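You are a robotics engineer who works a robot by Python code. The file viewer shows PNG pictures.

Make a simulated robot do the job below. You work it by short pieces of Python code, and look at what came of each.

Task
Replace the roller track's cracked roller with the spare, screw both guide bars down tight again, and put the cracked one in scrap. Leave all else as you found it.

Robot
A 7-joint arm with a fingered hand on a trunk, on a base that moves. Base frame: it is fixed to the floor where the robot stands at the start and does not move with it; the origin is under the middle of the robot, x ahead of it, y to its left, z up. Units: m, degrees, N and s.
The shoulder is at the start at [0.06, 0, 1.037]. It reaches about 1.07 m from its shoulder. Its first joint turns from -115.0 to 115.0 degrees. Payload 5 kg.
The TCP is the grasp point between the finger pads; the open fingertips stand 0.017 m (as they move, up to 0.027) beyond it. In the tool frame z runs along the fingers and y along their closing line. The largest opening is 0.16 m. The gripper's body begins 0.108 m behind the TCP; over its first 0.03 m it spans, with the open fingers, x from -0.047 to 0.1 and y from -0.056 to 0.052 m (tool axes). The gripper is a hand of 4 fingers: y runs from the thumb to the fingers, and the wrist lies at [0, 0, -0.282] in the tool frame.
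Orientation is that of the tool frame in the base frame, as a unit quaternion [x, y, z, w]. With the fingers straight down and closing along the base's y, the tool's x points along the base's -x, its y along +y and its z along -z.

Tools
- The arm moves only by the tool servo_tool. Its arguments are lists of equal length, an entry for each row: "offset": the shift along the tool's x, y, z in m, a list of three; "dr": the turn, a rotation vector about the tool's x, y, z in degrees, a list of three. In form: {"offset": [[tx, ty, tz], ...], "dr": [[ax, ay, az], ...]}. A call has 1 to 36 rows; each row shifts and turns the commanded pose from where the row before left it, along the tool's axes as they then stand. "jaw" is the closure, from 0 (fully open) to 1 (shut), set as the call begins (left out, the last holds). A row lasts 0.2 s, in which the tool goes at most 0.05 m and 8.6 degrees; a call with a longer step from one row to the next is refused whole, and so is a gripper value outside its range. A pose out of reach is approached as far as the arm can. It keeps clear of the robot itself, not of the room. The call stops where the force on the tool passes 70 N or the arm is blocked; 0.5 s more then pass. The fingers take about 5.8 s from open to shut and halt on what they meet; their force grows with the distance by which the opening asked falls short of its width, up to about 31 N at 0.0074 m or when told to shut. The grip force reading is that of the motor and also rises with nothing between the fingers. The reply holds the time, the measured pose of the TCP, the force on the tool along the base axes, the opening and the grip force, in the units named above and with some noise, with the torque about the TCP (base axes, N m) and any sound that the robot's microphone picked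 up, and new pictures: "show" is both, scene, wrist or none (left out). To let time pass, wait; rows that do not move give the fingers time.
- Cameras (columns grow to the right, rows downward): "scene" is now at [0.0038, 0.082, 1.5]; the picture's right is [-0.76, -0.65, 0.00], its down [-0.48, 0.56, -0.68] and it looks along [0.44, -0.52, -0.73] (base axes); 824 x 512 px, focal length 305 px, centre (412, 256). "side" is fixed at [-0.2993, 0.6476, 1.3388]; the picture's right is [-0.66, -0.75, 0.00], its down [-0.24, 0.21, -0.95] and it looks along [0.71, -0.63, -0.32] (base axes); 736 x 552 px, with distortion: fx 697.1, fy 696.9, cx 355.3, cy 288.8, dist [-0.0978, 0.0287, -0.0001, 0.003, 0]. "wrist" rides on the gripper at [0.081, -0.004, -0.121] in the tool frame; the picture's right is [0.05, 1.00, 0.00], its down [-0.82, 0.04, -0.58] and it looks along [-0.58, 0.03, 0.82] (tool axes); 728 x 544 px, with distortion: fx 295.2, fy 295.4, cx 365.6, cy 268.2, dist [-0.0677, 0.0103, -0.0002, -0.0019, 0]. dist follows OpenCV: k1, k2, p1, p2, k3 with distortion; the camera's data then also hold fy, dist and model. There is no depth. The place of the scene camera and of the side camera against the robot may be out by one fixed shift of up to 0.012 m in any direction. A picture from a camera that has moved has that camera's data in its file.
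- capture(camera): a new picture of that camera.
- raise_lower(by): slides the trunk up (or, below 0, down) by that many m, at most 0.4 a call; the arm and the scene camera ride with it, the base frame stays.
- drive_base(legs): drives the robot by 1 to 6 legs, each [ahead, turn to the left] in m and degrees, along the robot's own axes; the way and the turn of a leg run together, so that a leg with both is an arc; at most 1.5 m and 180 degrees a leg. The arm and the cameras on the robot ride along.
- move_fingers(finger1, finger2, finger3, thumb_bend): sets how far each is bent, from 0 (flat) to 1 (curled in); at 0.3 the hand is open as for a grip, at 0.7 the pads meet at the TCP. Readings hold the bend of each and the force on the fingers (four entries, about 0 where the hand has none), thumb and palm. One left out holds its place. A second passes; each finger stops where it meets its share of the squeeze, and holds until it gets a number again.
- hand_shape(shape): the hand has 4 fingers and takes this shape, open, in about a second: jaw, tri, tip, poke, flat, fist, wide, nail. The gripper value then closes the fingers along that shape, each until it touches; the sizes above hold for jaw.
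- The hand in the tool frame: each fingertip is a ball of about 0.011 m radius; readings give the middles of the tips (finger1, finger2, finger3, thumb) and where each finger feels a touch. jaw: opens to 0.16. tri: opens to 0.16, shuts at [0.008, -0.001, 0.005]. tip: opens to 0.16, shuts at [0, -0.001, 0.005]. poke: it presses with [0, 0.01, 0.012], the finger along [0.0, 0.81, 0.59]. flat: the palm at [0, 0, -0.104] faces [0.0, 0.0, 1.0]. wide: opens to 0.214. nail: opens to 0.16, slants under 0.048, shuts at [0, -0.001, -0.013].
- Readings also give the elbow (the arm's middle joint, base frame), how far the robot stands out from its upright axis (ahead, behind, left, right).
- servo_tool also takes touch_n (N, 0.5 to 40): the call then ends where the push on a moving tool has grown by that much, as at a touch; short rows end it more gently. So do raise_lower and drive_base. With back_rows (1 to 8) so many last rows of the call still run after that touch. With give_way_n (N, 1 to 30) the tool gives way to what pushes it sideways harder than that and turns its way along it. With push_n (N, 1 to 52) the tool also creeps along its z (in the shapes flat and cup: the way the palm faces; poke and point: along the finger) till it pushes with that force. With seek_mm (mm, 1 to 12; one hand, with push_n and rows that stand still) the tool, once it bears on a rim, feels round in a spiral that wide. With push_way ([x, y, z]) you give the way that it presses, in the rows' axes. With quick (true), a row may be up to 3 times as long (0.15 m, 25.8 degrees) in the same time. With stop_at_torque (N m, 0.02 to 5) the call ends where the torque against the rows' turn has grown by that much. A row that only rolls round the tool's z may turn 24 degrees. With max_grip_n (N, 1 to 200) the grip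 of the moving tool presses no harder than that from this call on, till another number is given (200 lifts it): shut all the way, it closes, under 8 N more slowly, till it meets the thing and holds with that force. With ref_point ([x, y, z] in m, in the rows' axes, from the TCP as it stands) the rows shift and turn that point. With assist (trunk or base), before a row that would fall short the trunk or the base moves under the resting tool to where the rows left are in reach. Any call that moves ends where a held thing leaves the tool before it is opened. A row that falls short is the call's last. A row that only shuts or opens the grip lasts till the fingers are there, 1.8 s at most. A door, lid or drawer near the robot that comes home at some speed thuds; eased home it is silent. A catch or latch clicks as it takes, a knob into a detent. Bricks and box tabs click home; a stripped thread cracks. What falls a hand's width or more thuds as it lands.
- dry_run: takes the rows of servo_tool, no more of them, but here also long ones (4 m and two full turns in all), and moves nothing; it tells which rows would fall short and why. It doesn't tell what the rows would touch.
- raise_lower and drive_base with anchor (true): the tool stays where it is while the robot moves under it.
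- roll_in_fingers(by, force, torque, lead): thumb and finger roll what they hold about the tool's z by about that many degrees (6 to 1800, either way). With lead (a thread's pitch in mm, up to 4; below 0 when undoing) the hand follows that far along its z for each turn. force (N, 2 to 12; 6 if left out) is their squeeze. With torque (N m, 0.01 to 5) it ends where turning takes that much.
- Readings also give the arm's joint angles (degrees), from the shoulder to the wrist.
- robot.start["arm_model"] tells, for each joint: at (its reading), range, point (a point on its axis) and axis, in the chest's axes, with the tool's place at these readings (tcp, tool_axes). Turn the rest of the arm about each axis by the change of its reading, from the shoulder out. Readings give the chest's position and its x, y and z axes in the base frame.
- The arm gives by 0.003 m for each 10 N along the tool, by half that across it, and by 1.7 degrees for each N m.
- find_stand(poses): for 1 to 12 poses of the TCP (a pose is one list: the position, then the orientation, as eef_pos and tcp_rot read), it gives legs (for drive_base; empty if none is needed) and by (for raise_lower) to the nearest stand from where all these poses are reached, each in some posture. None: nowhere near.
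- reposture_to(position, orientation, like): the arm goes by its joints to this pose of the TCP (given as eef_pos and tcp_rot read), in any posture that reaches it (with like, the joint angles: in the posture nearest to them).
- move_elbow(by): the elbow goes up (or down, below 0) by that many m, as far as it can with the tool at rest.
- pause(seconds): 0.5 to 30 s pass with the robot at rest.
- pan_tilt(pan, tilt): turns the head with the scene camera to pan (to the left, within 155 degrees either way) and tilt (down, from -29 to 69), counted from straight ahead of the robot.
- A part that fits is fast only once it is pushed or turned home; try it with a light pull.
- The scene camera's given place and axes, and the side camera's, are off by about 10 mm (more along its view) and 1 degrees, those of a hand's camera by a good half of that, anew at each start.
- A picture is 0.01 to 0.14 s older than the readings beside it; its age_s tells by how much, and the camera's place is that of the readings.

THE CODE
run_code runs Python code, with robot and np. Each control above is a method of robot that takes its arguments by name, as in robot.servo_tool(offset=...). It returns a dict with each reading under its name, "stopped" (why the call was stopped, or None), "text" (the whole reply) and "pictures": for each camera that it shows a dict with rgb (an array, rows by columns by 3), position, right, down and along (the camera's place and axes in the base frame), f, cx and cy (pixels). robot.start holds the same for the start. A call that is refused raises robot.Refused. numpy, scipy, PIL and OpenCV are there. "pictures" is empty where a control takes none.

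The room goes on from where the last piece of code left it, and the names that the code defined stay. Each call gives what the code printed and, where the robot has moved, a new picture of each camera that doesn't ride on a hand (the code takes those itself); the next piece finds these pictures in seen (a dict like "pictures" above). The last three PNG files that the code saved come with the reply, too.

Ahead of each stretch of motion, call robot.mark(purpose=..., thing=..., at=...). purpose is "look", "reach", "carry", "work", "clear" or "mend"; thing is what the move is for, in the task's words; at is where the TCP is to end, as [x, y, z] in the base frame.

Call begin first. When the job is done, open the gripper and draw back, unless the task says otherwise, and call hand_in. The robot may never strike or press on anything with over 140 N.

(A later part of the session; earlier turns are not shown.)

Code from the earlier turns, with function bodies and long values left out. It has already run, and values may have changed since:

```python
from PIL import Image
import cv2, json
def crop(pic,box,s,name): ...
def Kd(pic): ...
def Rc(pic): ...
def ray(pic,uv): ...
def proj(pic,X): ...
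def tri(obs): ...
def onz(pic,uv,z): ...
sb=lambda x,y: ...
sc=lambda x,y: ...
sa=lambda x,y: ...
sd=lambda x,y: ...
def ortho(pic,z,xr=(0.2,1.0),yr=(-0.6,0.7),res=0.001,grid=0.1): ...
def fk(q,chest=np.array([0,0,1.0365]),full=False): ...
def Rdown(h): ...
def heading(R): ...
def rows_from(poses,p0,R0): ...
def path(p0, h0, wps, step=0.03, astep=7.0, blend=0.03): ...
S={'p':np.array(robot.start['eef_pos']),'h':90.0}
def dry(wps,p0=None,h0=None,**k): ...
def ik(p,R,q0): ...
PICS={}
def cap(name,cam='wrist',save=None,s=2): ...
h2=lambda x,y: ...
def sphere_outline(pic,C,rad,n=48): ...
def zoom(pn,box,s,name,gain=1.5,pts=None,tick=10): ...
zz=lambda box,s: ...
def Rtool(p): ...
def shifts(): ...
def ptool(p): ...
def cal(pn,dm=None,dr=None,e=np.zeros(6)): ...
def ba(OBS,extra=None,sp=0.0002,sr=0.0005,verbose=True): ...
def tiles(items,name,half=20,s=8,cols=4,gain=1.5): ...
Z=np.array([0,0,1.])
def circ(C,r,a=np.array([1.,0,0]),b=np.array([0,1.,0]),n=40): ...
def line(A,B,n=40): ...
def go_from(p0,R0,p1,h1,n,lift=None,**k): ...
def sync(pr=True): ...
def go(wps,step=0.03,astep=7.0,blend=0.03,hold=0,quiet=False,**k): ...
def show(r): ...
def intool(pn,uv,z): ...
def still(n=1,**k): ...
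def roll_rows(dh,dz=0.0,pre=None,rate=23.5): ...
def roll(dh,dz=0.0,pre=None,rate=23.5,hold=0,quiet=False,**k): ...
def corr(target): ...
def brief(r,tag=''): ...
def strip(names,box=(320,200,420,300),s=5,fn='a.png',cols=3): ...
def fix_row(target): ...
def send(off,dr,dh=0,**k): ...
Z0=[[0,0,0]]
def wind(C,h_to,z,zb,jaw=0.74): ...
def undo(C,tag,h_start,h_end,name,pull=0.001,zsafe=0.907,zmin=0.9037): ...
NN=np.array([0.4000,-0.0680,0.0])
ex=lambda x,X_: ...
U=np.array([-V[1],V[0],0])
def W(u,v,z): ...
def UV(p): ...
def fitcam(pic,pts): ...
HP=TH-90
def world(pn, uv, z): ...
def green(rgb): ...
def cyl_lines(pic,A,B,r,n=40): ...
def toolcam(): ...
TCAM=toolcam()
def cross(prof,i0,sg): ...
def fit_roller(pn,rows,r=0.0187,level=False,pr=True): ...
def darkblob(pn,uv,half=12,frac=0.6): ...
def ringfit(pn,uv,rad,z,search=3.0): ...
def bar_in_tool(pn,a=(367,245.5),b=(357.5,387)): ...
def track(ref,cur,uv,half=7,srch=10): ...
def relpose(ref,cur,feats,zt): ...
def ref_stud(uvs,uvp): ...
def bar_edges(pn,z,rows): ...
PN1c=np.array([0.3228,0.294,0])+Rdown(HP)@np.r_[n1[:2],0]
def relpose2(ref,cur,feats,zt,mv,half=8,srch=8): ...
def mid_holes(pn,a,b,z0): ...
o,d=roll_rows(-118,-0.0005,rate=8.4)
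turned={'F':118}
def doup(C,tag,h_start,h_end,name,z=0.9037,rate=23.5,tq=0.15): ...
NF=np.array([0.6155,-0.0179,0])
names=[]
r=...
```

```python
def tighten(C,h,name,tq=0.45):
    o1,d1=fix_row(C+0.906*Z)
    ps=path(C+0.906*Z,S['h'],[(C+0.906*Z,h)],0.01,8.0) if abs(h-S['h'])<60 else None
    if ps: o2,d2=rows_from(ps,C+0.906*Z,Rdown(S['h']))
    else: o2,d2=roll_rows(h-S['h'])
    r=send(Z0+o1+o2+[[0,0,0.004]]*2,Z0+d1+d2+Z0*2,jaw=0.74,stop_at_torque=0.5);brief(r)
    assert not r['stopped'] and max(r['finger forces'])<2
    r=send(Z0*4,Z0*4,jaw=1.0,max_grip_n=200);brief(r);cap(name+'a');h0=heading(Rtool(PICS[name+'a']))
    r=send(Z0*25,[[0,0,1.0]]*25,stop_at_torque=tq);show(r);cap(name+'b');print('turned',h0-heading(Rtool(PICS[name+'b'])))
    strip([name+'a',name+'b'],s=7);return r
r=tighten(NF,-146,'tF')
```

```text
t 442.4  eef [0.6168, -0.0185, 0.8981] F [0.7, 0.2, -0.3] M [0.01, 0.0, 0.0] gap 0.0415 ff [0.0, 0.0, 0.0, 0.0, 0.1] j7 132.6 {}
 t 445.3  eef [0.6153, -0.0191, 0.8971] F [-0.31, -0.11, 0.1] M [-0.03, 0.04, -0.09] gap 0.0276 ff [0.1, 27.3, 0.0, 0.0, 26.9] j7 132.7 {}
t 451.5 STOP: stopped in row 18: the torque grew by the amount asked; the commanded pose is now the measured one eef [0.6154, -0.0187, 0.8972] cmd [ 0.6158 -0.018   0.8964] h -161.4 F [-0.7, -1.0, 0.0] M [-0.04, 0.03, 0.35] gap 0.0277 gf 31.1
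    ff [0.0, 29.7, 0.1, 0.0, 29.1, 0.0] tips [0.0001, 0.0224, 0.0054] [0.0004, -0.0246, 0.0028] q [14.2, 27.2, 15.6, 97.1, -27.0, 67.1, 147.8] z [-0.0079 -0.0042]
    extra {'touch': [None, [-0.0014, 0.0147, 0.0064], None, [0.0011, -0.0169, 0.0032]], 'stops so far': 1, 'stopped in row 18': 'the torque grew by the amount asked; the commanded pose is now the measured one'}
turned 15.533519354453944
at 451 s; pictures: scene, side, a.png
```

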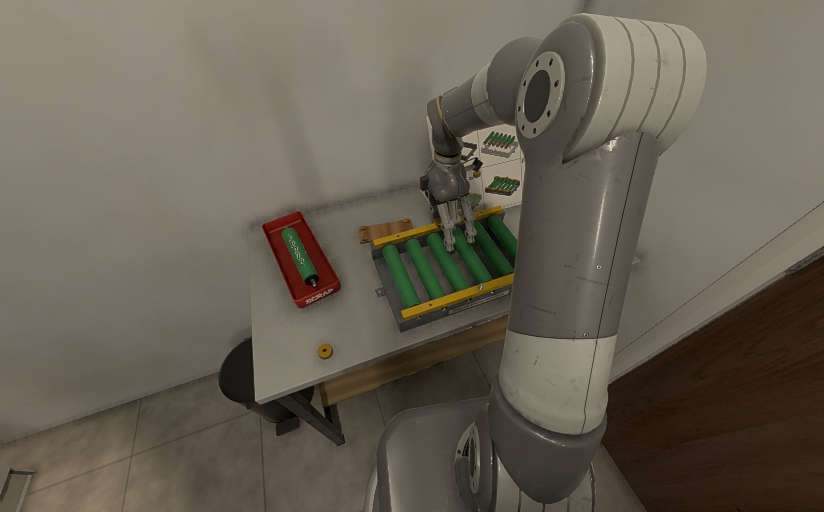

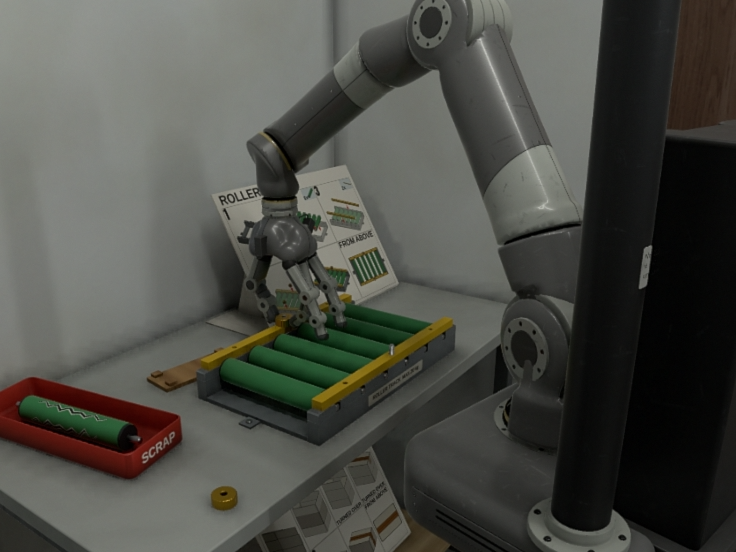

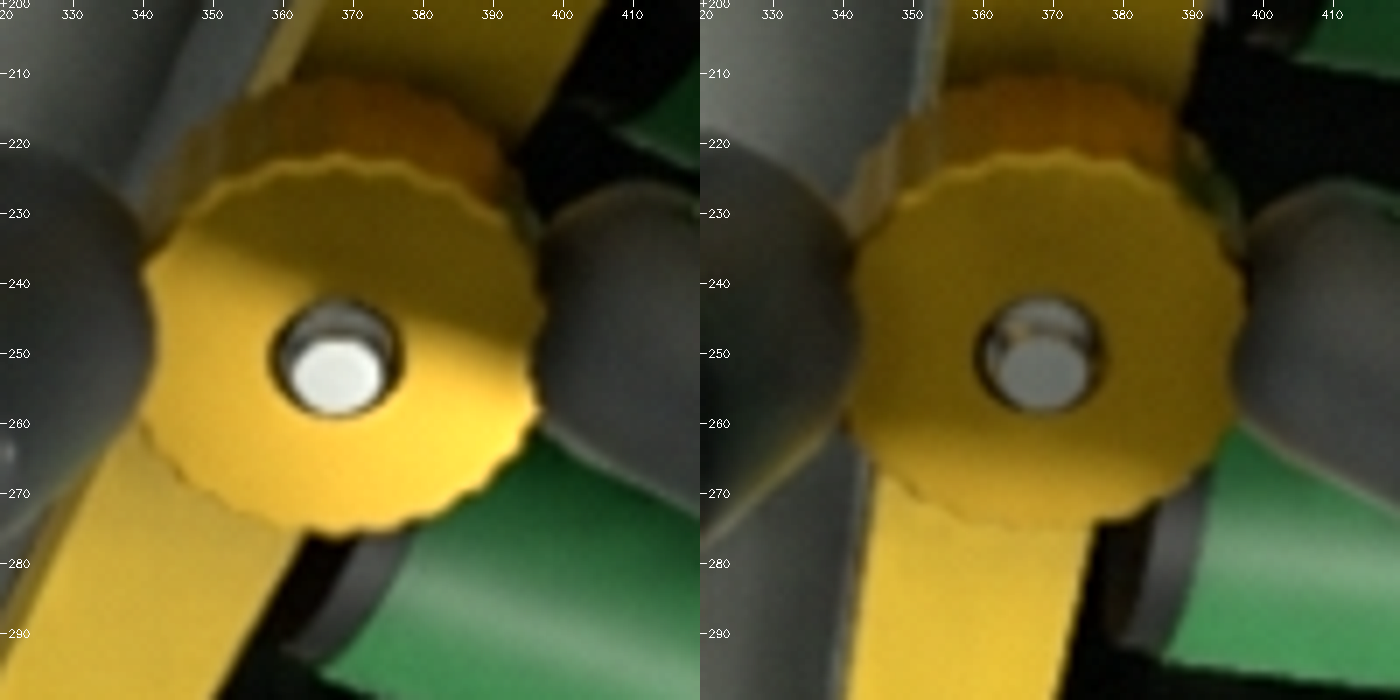

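```python
def knurl(pn,uv,zt,pr=True):
    a=PICS[pn]['rgb'].astype(float);a=np.log(a+8);C=onz(TCAM,uv,zt);th=np.radians(np.arange(0,360,0.5));rr=np.arange(0.0135,0.0185,0.0001)
    q=proj(TCAM,(C+np.stack([np.outer(rr,np.cos(th)),np.outer(rr,np.sin(th)),np.zeros((len(rr),len(th)))],-1)).reshape(-1,3)).reshape(len(rr),len(th),2)
    pol=cv2.remap(PICS[pn]['rgb'],q[...,0].astype('f4'),q[...,1].astype('f4'),cv2.INTER_CUBIC)
    h=heading(Rtool(PICS[pn]))
    # column -> world angle = h+90-theta
    idx=np.round(((h+90-np.arange(0,360,0.5))%360)*2).astype(int)%720
    return cv2.resize(np.clip(pol[:,idx]*1.8,0,255).astype('u1'),None,fx=2,fy=3,interpolation=cv2.INTER_CUBIC)
ims=[knurl('f1',(366.7,248.2),0.0026),knurl('f2',(366.7,248.2),0.002),knurl('g11',(367.4,242.6),0.008),knurl('tFa',(367.6,250.3),0.001),knurl('tFb',(368.3,250.2),0.001)]
im=np.ascontiguousarray(np.vstack(ims))
for x in range(0,1440,30):cv2.line(im,(x,0),(x,im.shape[0]),(0,0,255),1) if x%120==0 else None
Image.fromarray(im).save('a.png')
```

```text
at 451 s; pictures: a.png
```

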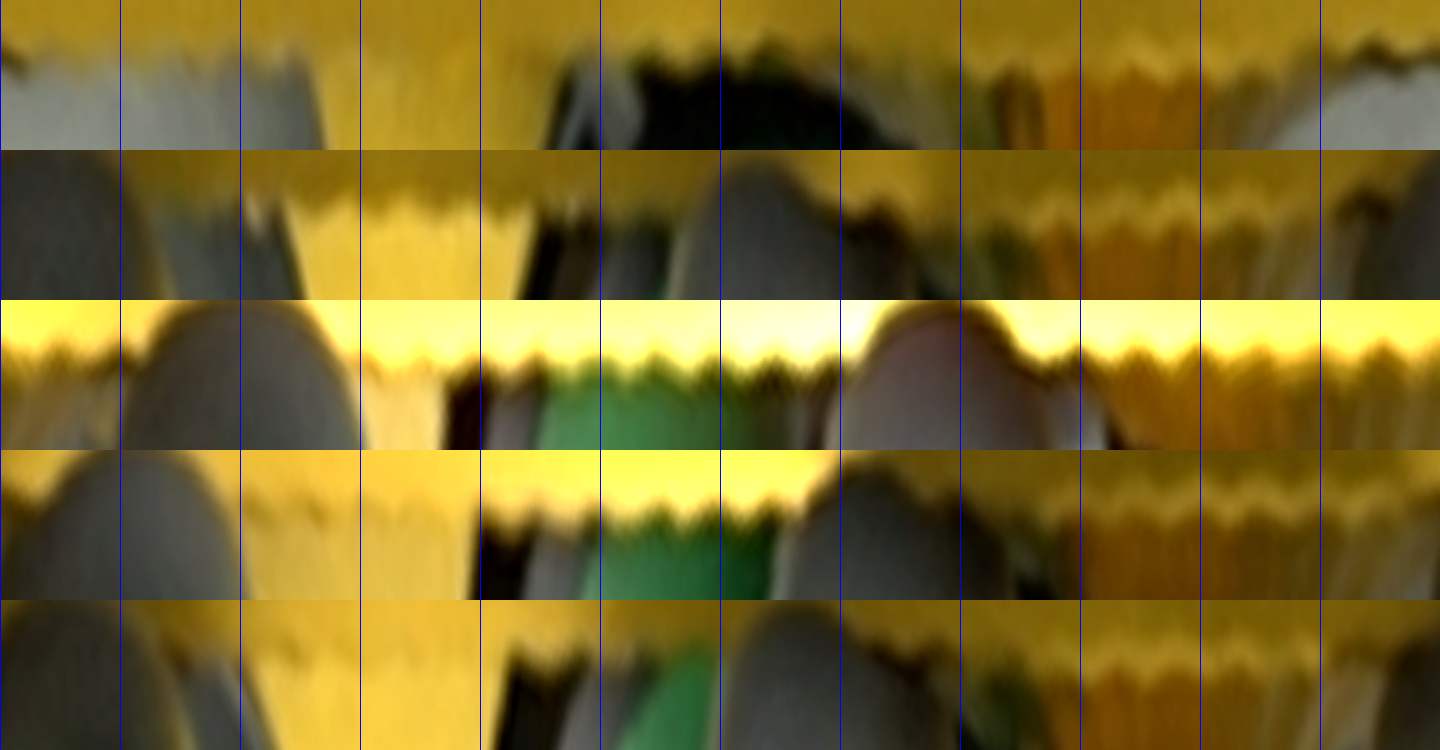

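```python
robot.mark(purpose='clear',thing='thumb nut of the far guide bar',at=(NF+0.945*Z).tolist())
r=send([[0,0,0],[0,0,-0.003]],Z0*2,jaw=0.74);brief(r);cap('tFc')
assert max(r['finger forces'])<1
robot.mark(purpose='reach',thing='thumb nut of the near guide bar',at=(PN1c+0.8385*Z).tolist())
r=go([(NF+0.95*Z,S['h']),(PN1c-0.01*U+0.94*Z,HP),(PN1c+0.86*Z,HP)],step=0.028,blend=0.022,hold=1,quiet=True);brief(r)
cap('h0',save='a.png');uv,rr=ringfit('h0',(369,227),0.0042,0.0235,search=6);e=onz(TCAM,uv,ptool(PICS['h0'])[2]-0.835);print(uv,rr,e,ptool(PICS['h0']))
Image.fromarray(np.vstack([knurl('tFb',(368.3,250.2),0.001),knurl('tFc',ringfit('tFc',(368.3,247),0.0047,0.004)[0],0.004)])).save('b.png')
```

```text
t 453.2  eef [0.6159, -0.0199, 0.9015] F [0.3, 0.5, 0.1] M [0.04, -0.01, 0.02] gap 0.0406 ff [0.1, 0.0, 0.0, 0.0, 0.0] j7 148.0 {}
 t 458.2  eef [0.3231, 0.2922, 0.861] F [-0.1, -0.6, 0.2] M [-0.02, 0.0, -0.01] gap 0.0406 ff [0.0, 0.0, 0.0, 0.0, 0.1] j7 123.5 {}
[368.8985 224.9368] 0.0040109328930154125 [0.0007 0.0001 0.0258] [0.3216 0.2935 0.8608]
at 458 s; pictures: scene, side, a.png, b.png
```

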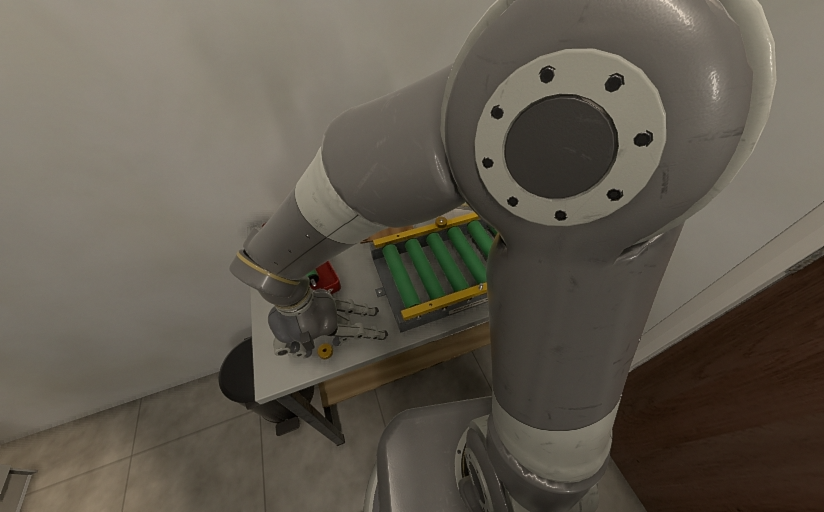

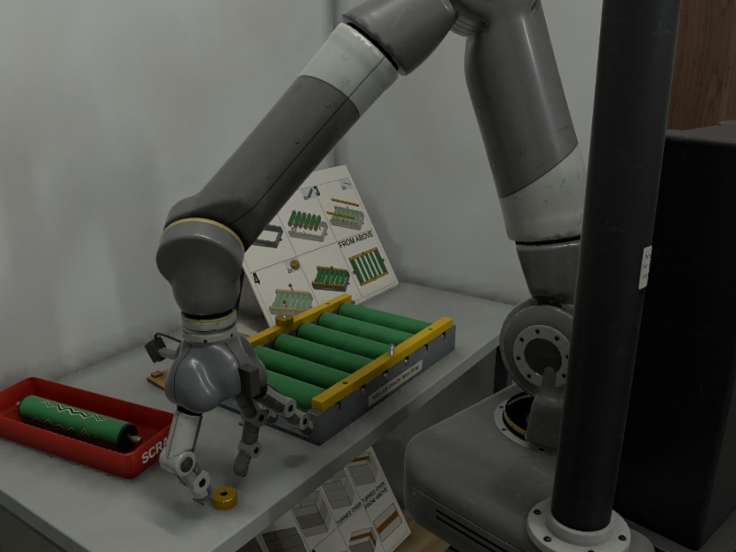

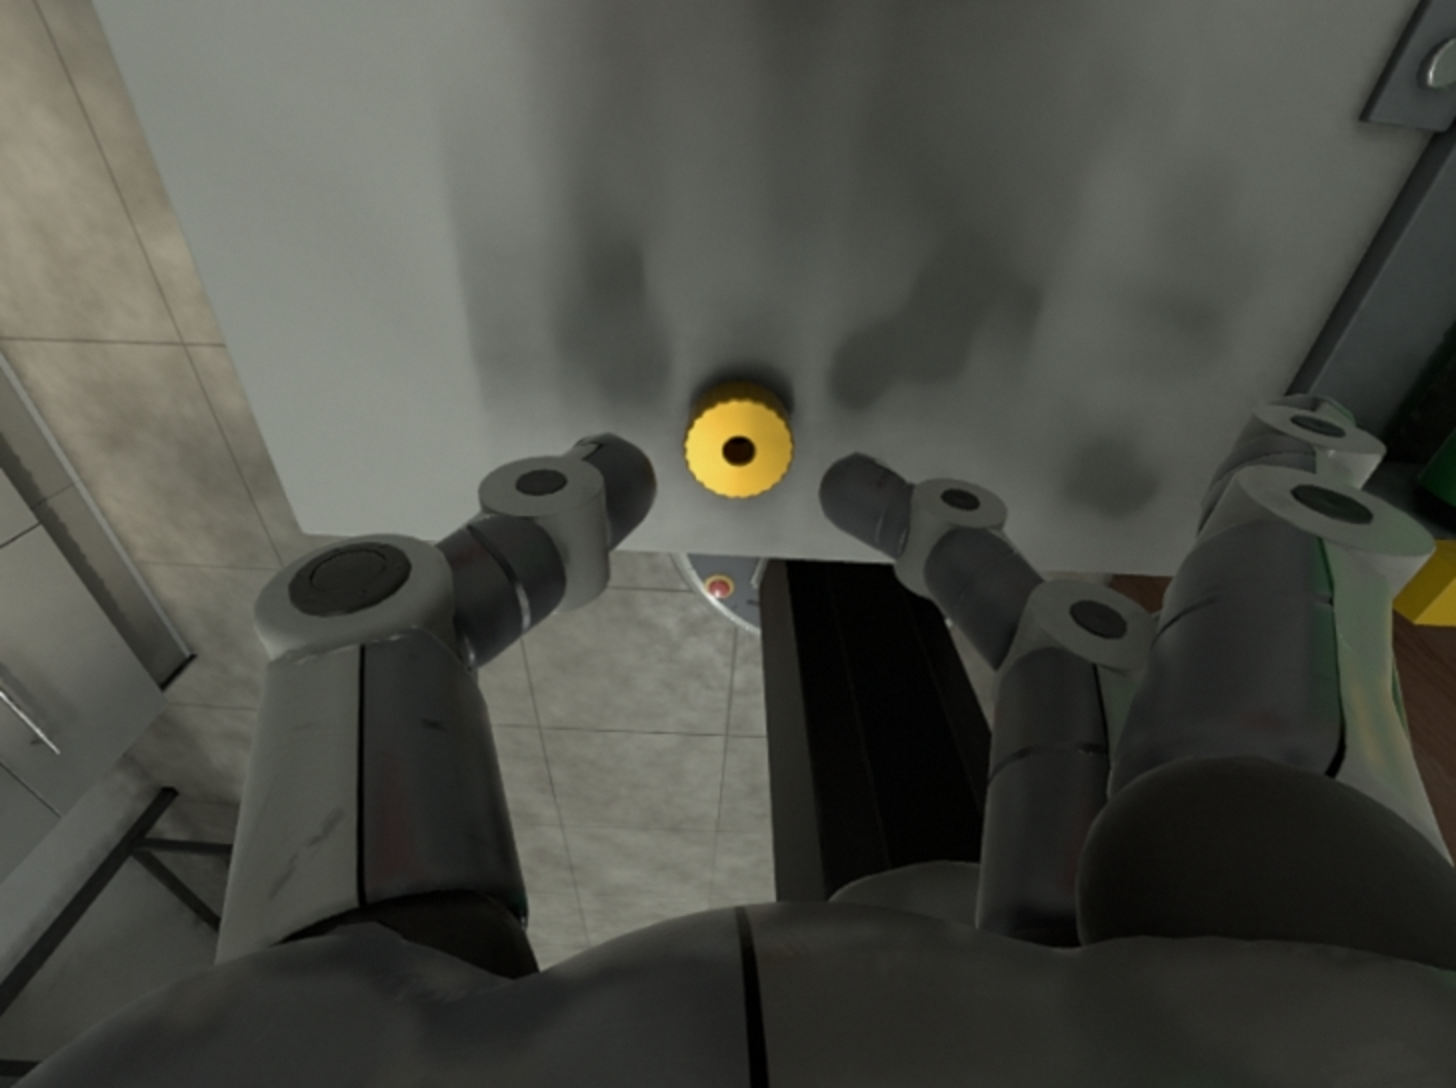

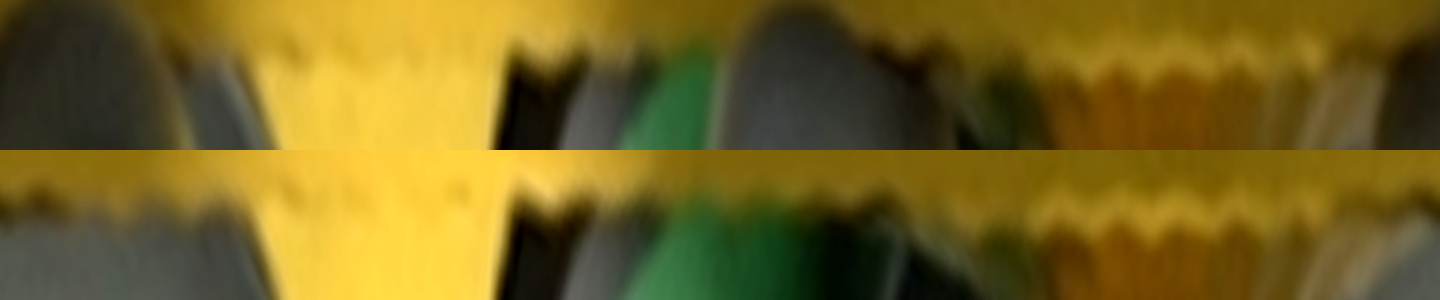

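```python
r=send([[0.0008,0.0004,0.006],[0,0,0.006],[0,0,0.005]]+[[0,0,0.001]]*9,Z0*12,touch_n=2.0);brief(r)
assert r['stopped'] and r['eef_pos'][2]<0.843
r=send([[0,0,0.0003]]+Z0*4,Z0*5,jaw=0.87,max_grip_n=14);brief(r);cap('h1')
assert r['finger forces'][1]>5 and r['finger_gap']>0.024
robot.mark(purpose='carry',thing='thumb nut of the near guide bar',at=(NN+0.905*Z).tolist())
r=send([[0,0,-0.003],[0,0,-0.007],[0,0,-0.008]],Z0*3);brief(r)
cap('h2');strip(['h1','h2'],fn='b.png')
uv=ringfit('h1',(368,246),0.0047,0.003,search=4)[0];pn_=onz(TCAM,uv,0.003);print(uv,pn_)
assert r['finger forces'][1]>5 and r['finger_gap']>0.024 and np.hypot(*pn_[:2])<0.003
h=117;t=NN-Rdown(h)@np.r_[pn_[:2],0]
wps=[(np.r_[S['p'][:2],0.945],S['h']+8),(t+0.02*U+0.962*Z,h-8),(t+0.945*Z,h)]
off,dr=rows_from(path(S['p'],S['h'],wps,0.025,8.2,0.02),S['p'],S['R']);d=robot.dry_run(offset=off,dr=dr);assert 'every row' in d['text'],d['text']
r=go(wps,step=0.025,astep=8.2,blend=0.02,hold=1)
cap('h3');zoom('h3',(80,90,560,290),3,'a.png',tick=20,gain=1.6)
```

```text
t 460.9 stopped in row 11: the force on the tool changed by as much as was asked; the commanded pose now lies on the row's line, as far along as the tool got eef [0.3236, 0.2921, 0.8399] F [-0.3, -0.4, 1.6] M [0.02, -0.02, 0.03] gap 0.041 ff [0.1, 0.0, 0.0, 0.0, 0.9] j7 127.3 {}
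 t 463.6  eef [0.3239, 0.2938, 0.8387] F [-0.18, 0.39, 0.62] M [0.15, 0.02, -0.02] gap 0.0267 ff [0.1, 12.1, 0.0, 0.0, 15.3] j7 127.3 {}
 t 464.6  eef [0.3238, 0.2935, 0.8545] F [-0.2, 0.6, -0.3] M [0.02, -0.01, -0.01] gap 0.0264 ff [0.0, 12.4, 0.1, 0.1, 12.3] j7 124.4 {}
[366.2613 245.3266] [ 0.0007 -0.0014  0.003 ]
t 471.1   eef [0.3979, -0.0664, 0.946] cmd [ 0.3989 -0.0664  0.9457] h 117.1 F [0.4, 0.3, 0.0] M [0.01, 0.0, -0.02] gap 0.0263 gf 14.3
    ff [0.0, 12.5, 0.0, 0.1, 12.2, 0.1] tips [-0.0005, 0.0212, 0.0056] [0.0002, -0.0258, 0.0033] q [1.0, -5.7, -9.9, 131.0, -18.7, 64.2, -144.3] z [-0.0015 -0.0024]
    extra {'touch': [None, [0.0002, 0.0135, 0.0058], None, [-0.0001, -0.0165, 0.006]], 'stops so far': 1}
at 471 s; pictures: scene, side, b.png, a.png
```

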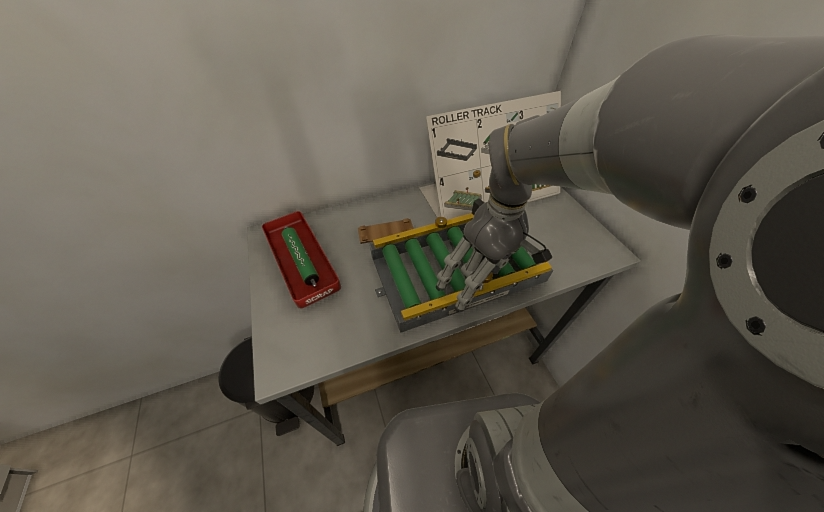

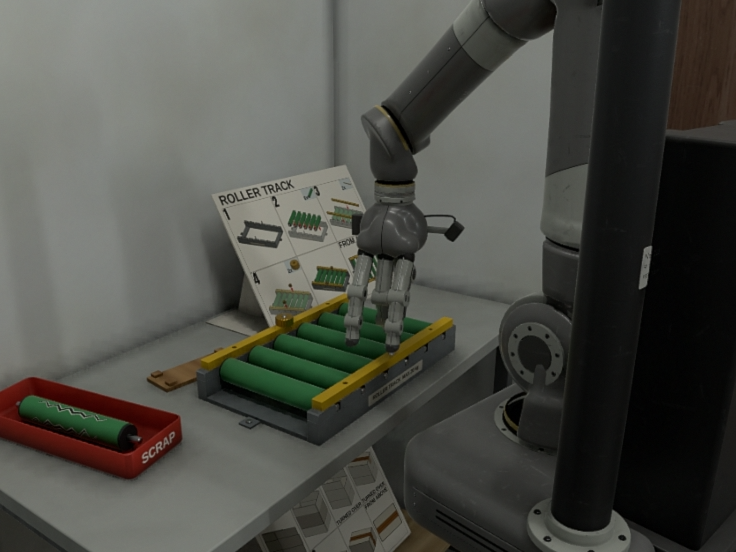

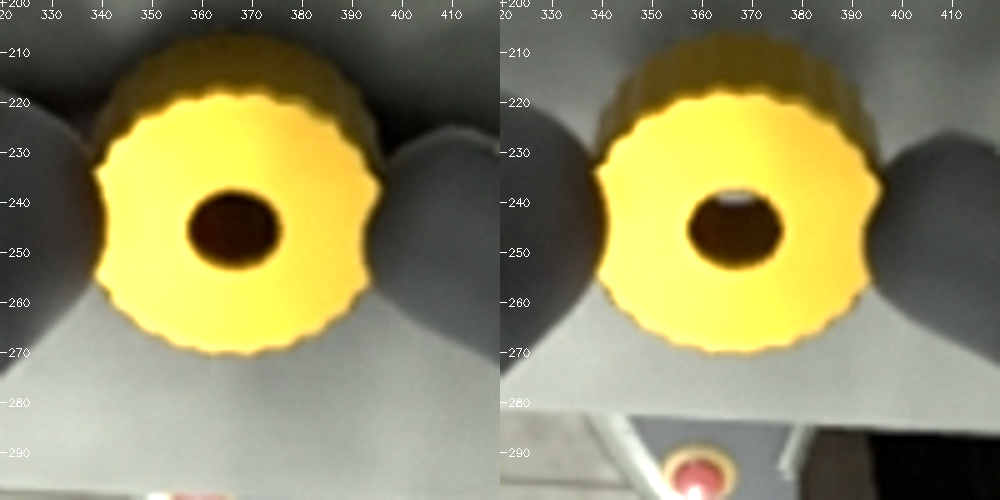

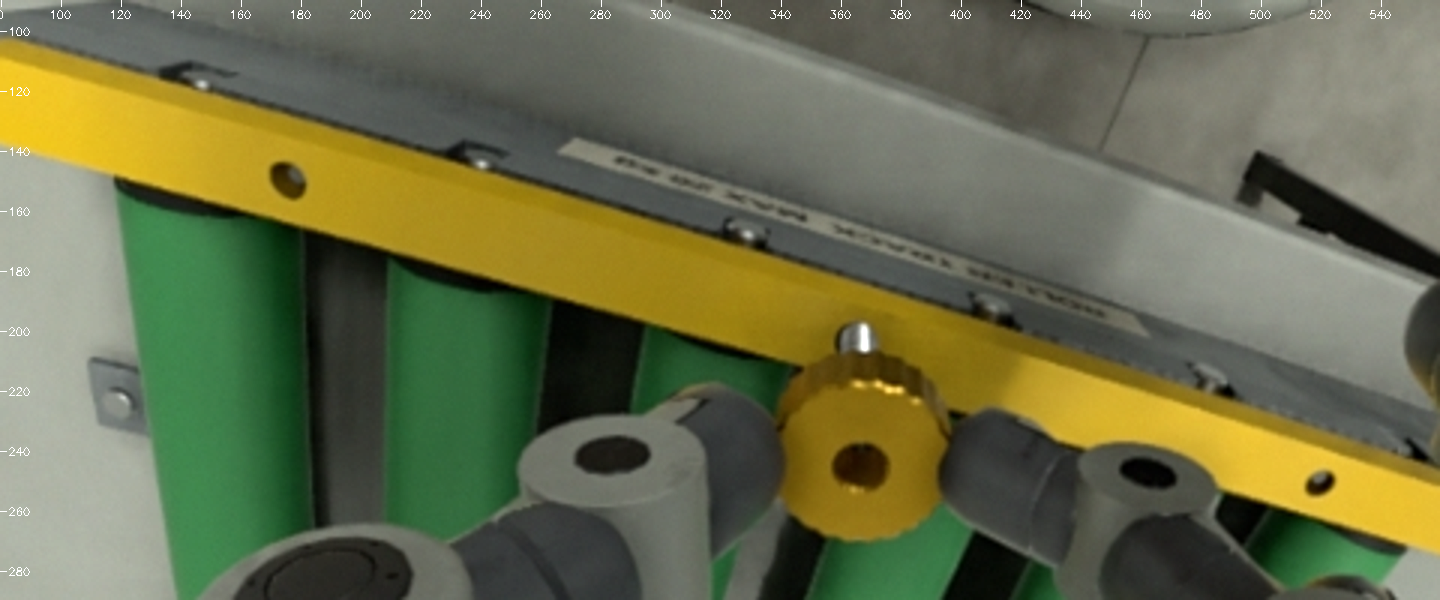

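```python
m=mid_holes('h3',(175.7,149.5),(519.5,250.2),0.063);st=onz(TCAM,(365.6,202.5),m[2]);print('stud',st,'bar top',ptool(PICS['h3'])[2]-m[2])
ds=st-m
mv=np.r_[(st-pn_)[:2]+[0.0003,0],0.025];print(mv)
r=send([list(mv*f) for f in(0.15,0.35,0.35,0.15)]+Z0,Z0*5);brief(r)
cap('h4');zoom('h4',(80,90,560,290),3,'a.png',tick=20,gain=1.6)
q=proj(TCAM,[onz(TCAM,(175.7,149.5),m[2])-mv,onz(TCAM,(519.5,250.2),m[2])-mv])
m2=mid_holes('h4',q[0],q[1],0.038);print(q,m2+ds,pn_)
```

```text
h3 [175.5949 149.751 ] [519.632  250.5316] [-0.0025 -0.0022  0.064 ]
stud [-0.0017 -0.0017  0.064 ] bar top 0.8828834247431957
[-0.0021 -0.0002  0.025 ]
 t 472.2  eef [0.4014, -0.0668, 0.9204] F [0.2, -0.1, -1.1] M [-0.03, 0.0, 0.0] gap 0.0263 ff [0.0, 12.5, 0.0, 0.0, 12.2] j7 -143.1 {}
h4 [152.4512 157.4368] [537.8391 267.8186] [-0.0005 -0.0009  0.0384]
[[151.2529 156.6523]
 [536.0061 266.5787]] [ 0.0003 -0.0004  0.0384] [ 0.0007 -0.0014  0.003 ]
at 472 s; pictures: scene, side, a.png
```

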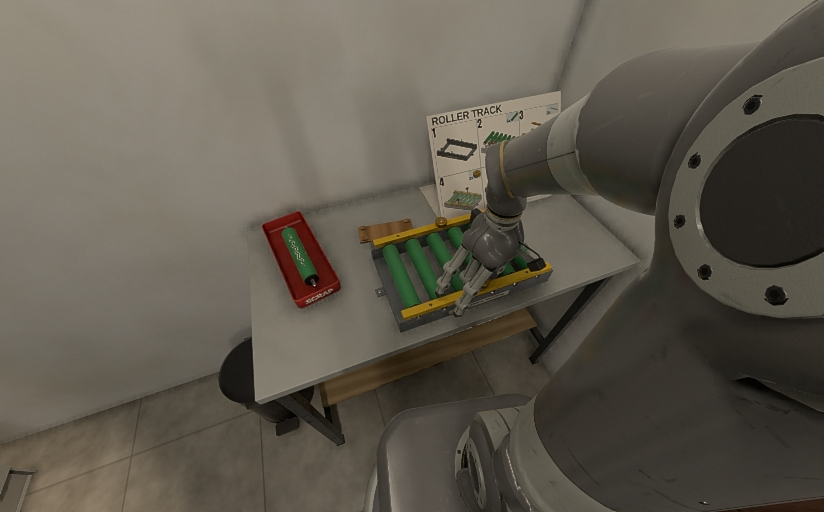

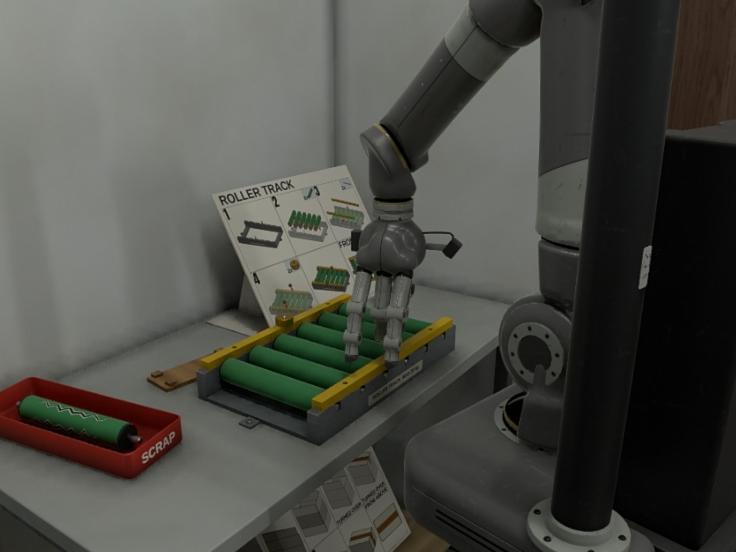

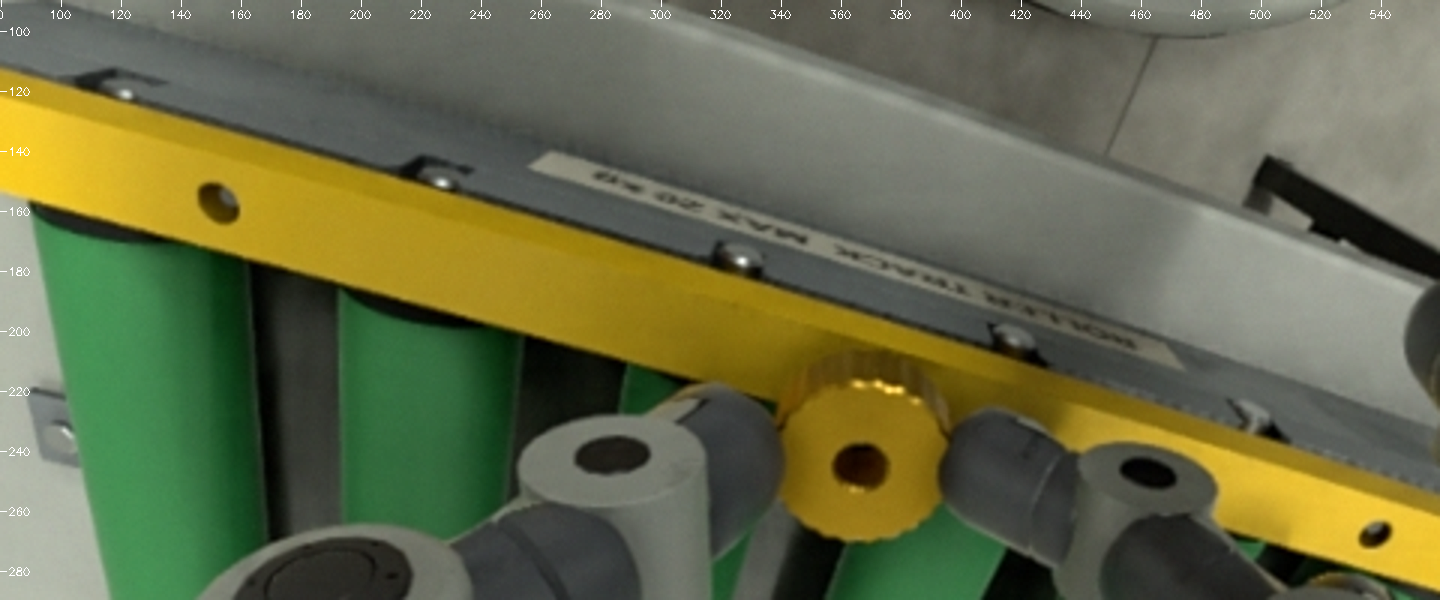

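```python
r=send([[-0.0002,0.0009,0.003],[0,0,0.002]]+[[0,0,0.0015]]*10,Z0*12,touch_n=3);show(r)
cap('h5');strip(['h4','h5','e6'])
```

```text
t 474.8 STOP: stopped in row 10: the force on the tool changed by as much as was asked; the commanded pose now lies on the row's line, as far along as the tool got eef [0.4003, -0.0655, 0.9061] cmd [ 0.4006 -0.0648  0.9063] h 117.1 F [-1.2, -2.0, 0.1] M [-0.03, 0.01, 0.01] gap 0.0263 gf 13.8
    ff [0.0, 12.2, 0.0, 0.0, 12.8, 0.1] tips [-0.0005, 0.0212, 0.0056] [0.0002, -0.0258, 0.0033] q [0.9, -1.7, -10.1, 133.8, -15.5, 56.0, -142.3] z [-0.0039 -0.0009]
    extra {'touch': [None, [0.0001, 0.0146, 0.0057], None, [-0.0002, -0.017, 0.0058]], 'stops so far': 1, 'stopped in row 10': "the force on the tool changed by as much as was asked; the commanded pose now lies on the row's line, as far along as the tool got"}
at 475 s; pictures: scene, side, a.png
```

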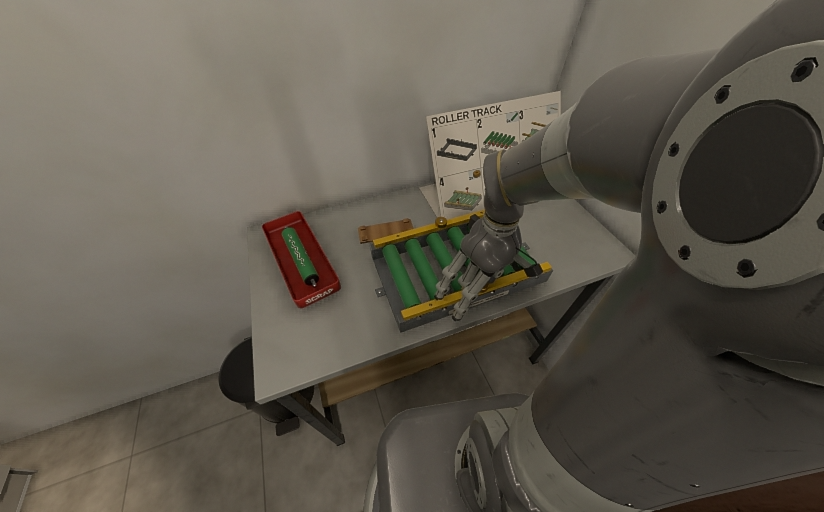

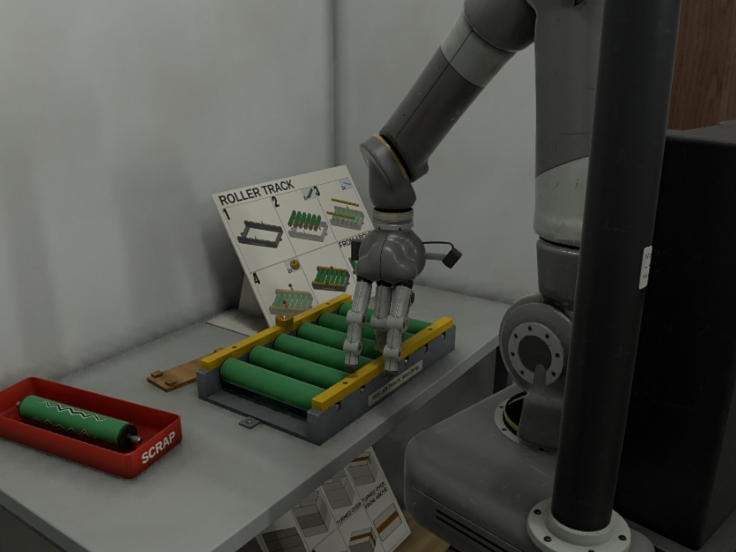

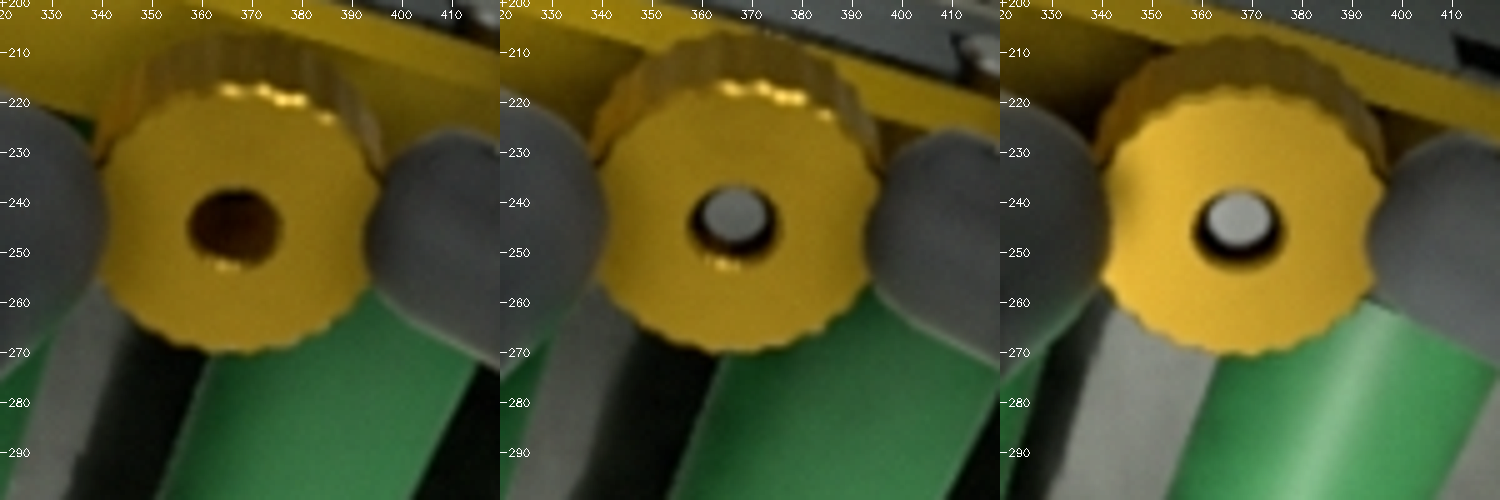

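```python
robot.mark(purpose='work',thing='thumb nut of the near guide bar',at=(NN+0.90*Z).tolist())
o,d=roll_rows(-293,-0.001,rate=14);c=S['R'].T@np.array([-0.0005,-0.001,-0.0006]);h0=S['h']
r=send([c.tolist()]+o,[[0,0,4]]+d,stop_at_torque=0.2,ref_point=[0.0003,-0.0013,0]);brief(r);turned['N']=h0-S['h']
cap('k0');names=['k0']
assert not r['stopped']
NN=np.array([0.4001,-0.0677,0])
for k in range(1,3):
    r=doup(NN,'N',130,-182,'k%d'%k,z=0.9038);names.append('k%d'%k)
    if r['stopped']:break
strip(names);print(turned)
```

```text
t 479.8  eef [0.3989, -0.0666, 0.9063] F [-3.0, 0.2, 0.4] M [0.0, 0.01, 0.03] gap 0.0249 ff [0.1, 14.1, 0.0, 0.0, 11.4] j7 154.3 {}
k1 t 489.2  eef [0.3995, -0.0688, 0.9025] F [-2.7, 2.4, 0.6] M [0.01, 0.04, 0.01] gap 0.0291 ff [0.1, 13.0, 0.0, 0.1, 10.3] j7 156.2 {}
k2 t 498.8  eef [0.4006, -0.0672, 0.9031] F [1.0, 0.4, 0.7] M [-0.03, -0.03, 0.03] gap 0.0298 ff [0.0, 11.4, 0.0, 0.0, 12.1] j7 156.1 {}
{'F': np.float64(1499.9776358605934), 'N': np.float64(921.0636915123325)}
at 499 s; pictures: scene, side, a.png
```

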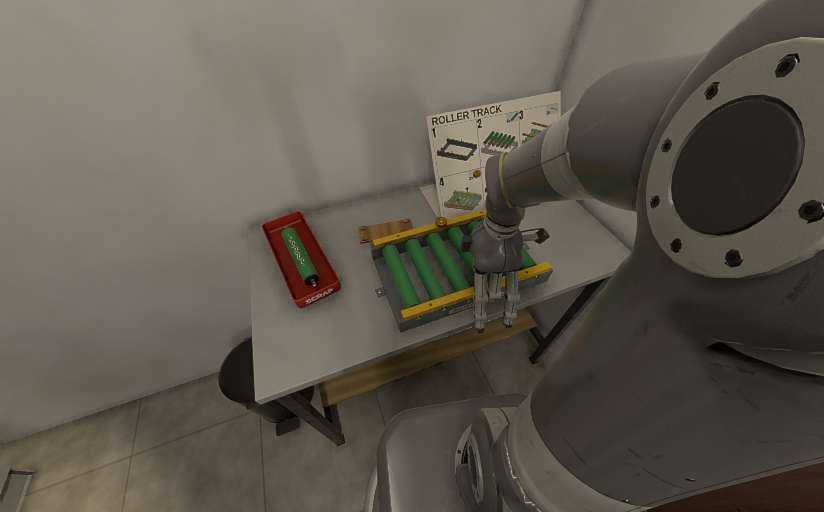

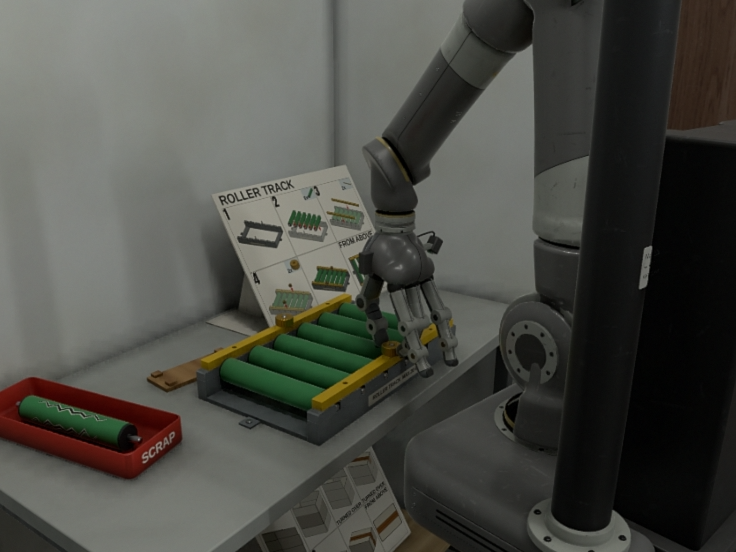

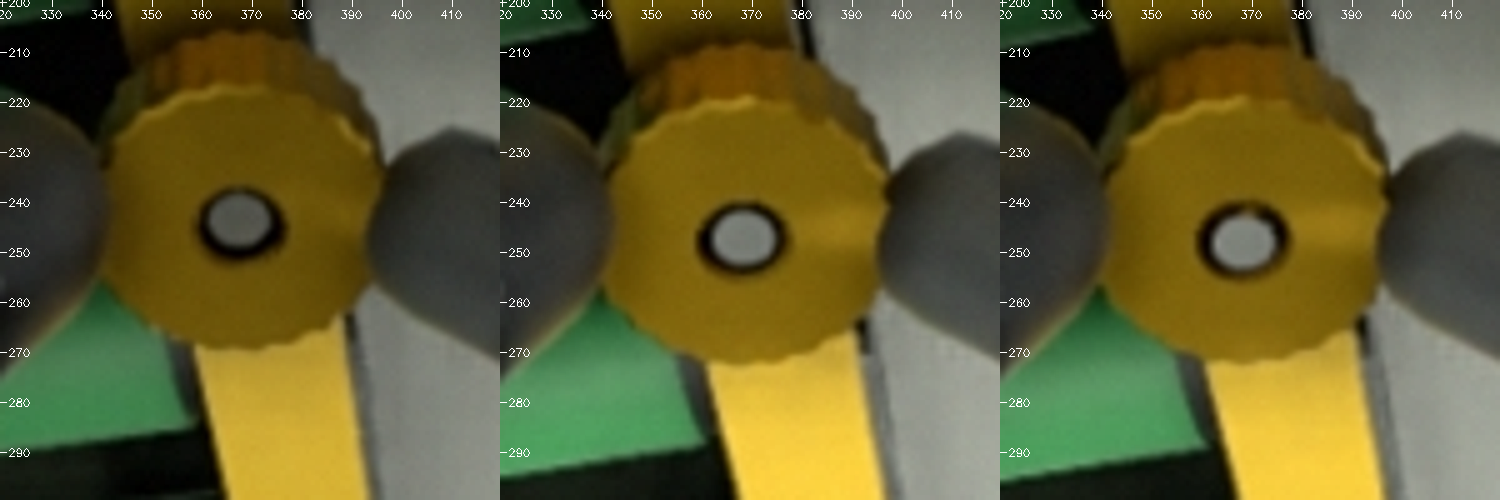

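```python
names=[]
for k in range(3,6):
    r=doup(NN,'N',130,-182,'k%d'%k,z=0.9042,rate=23.5 if k<4 else 10);names.append('k%d'%k)
    if r['stopped'] or abs(r['moment'][2])>0.09:break
strip(names);print(turned,S['h'],r['touch'])
```

```text
k3 t 508.4  eef [0.3986, -0.0677, 0.9033] F [-0.9, 0.1, -0.2] M [-0.02, -0.01, 0.05] gap 0.0258 ff [0.1, 12.6, 0.1, 0.0, 12.4] j7 156.8 {}
k4 t 521.3  eef [0.4005, -0.0692, 0.9062] F [-1.3, -3.5, 8.3] M [-0.04, 0.05, 0.09] gap 0.0267 ff [0.0, 7.1, 0.0, 0.0, 4.5] j7 156.7 {}
k5 t 536.2  eef [0.3997, -0.0705, 0.9066] F [0.3, -2.8, 6.1] M [0.01, 0.03, 0.09] gap 0.0259 ff [0.1, 5.2, 0.1, 0.0, 3.4] j7 156.2 {}
{'F': np.float64(1499.9776358605934), 'N': np.float64(1857.1428935005815)} -181.95373361646136 [None, [-0.0016, 0.0148, 0.011], None, [-0.0021, -0.0164, 0.0108]]
at 536 s; pictures: scene, side, a.png
```

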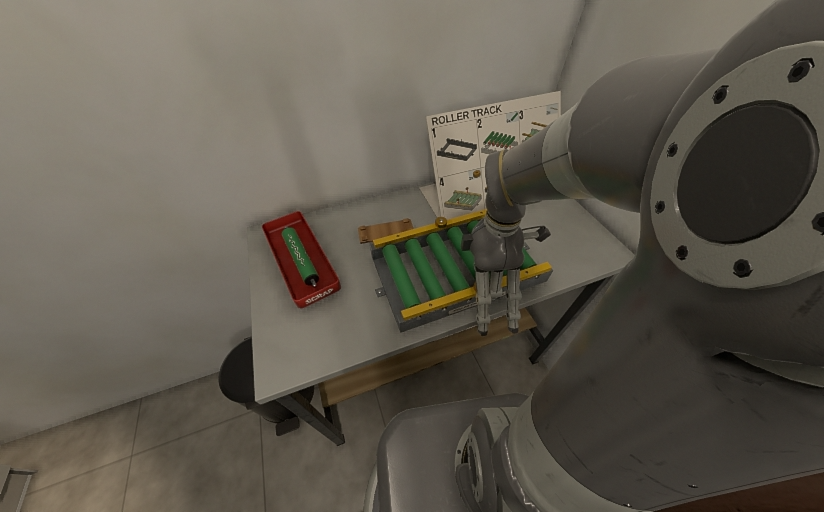

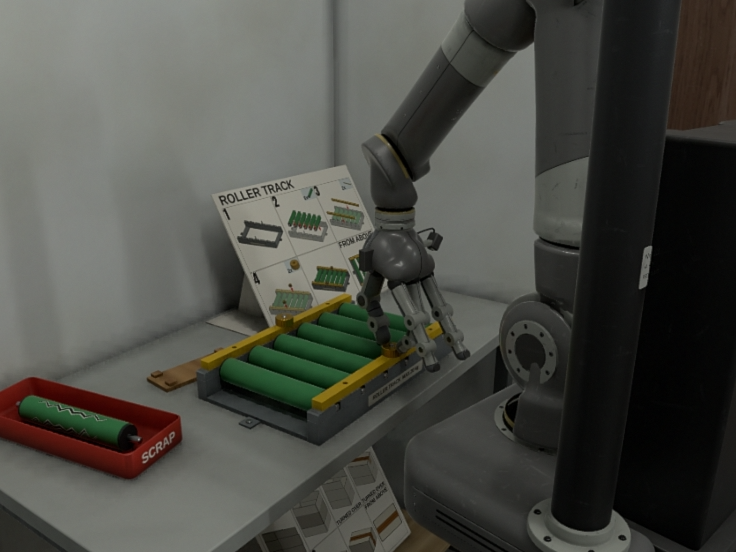

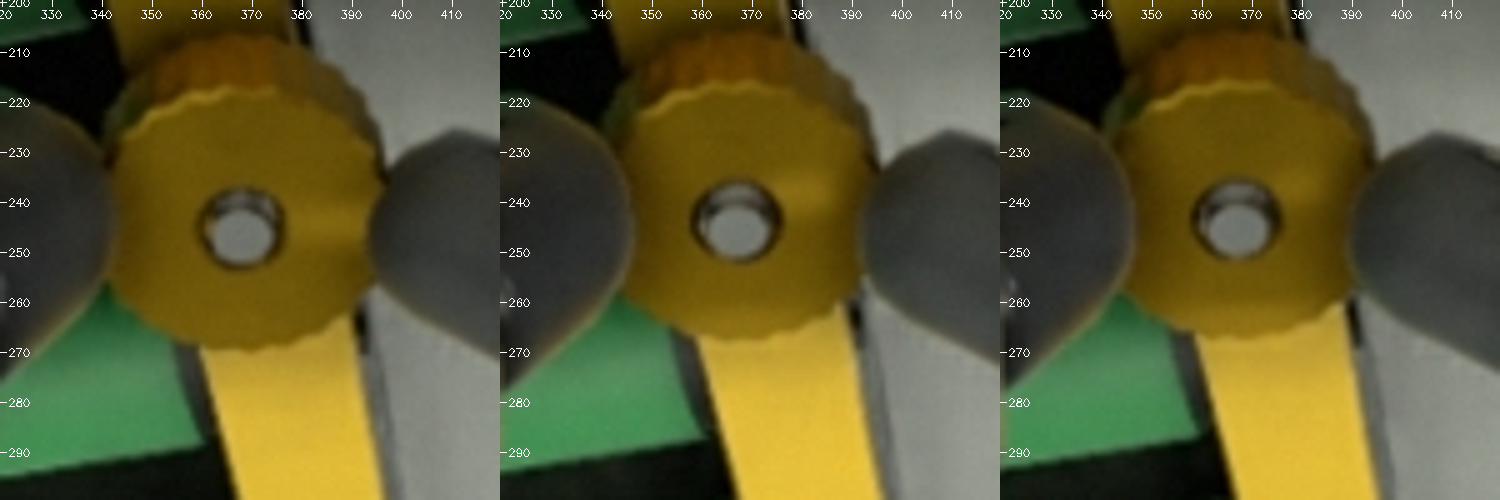

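```python
r=tighten(np.array([0.3999,-0.068,0]),-146,'tN',tq=0.42)
ims=[knurl('k4',(367.1,243.7),0.008),knurl('k5',(367.0,243.4),0.008)]+[knurl(n,ringfit(n,(368,249),0.0047,0.002)[0],0.002) for n in('tNa','tNb')]
im=np.ascontiguousarray(np.vstack(ims))
for x in range(0,1440,120):cv2.line(im,(x,0),(x,im.shape[0]),(0,0,255),1)
Image.fromarray(im).save('b.png')
```

```text
t 540.4  eef [0.3993, -0.067, 0.8957] F [1.0, -0.2, -0.2] M [-0.01, 0.02, 0.03] gap 0.0421 ff [0.0, 0.1, 0.1, 0.0, 0.0] j7 120.3 {}
 t 543.2  eef [0.3996, -0.0669, 0.8955] F [0.49, 0.18, 0.06] M [-0.06, 0.04, 0.08] gap 0.0274 ff [0.1, 27.4, 0.0, 0.0, 27.8] j7 120.3 {}
t 549.0   eef [0.4001, -0.0699, 0.8974] cmd [ 0.3996 -0.0678  0.8983] h -170.8 F [0.2, -5.7, 0.3] M [-0.08, 0.03, 0.2] gap 0.0261 gf 31.3
    ff [0.0, 29.1, 0.1, 0.1, 25.7, 0.1] tips [0.0004, 0.0209, 0.0057] [0.0004, -0.0245, 0.0038] q [6.3, -0.7, -5.6, 134.3, -14.4, 54.1, 144.9] z [-0.0028 -0.0002]
    extra {'touch': [None, [-0.0011, 0.0152, 0.0066], None, [-0.0011, -0.0153, 0.004]], 'stops so far': 1}
turned 24.90287266857078
at 549 s; pictures: scene, side, a.png, b.png
```

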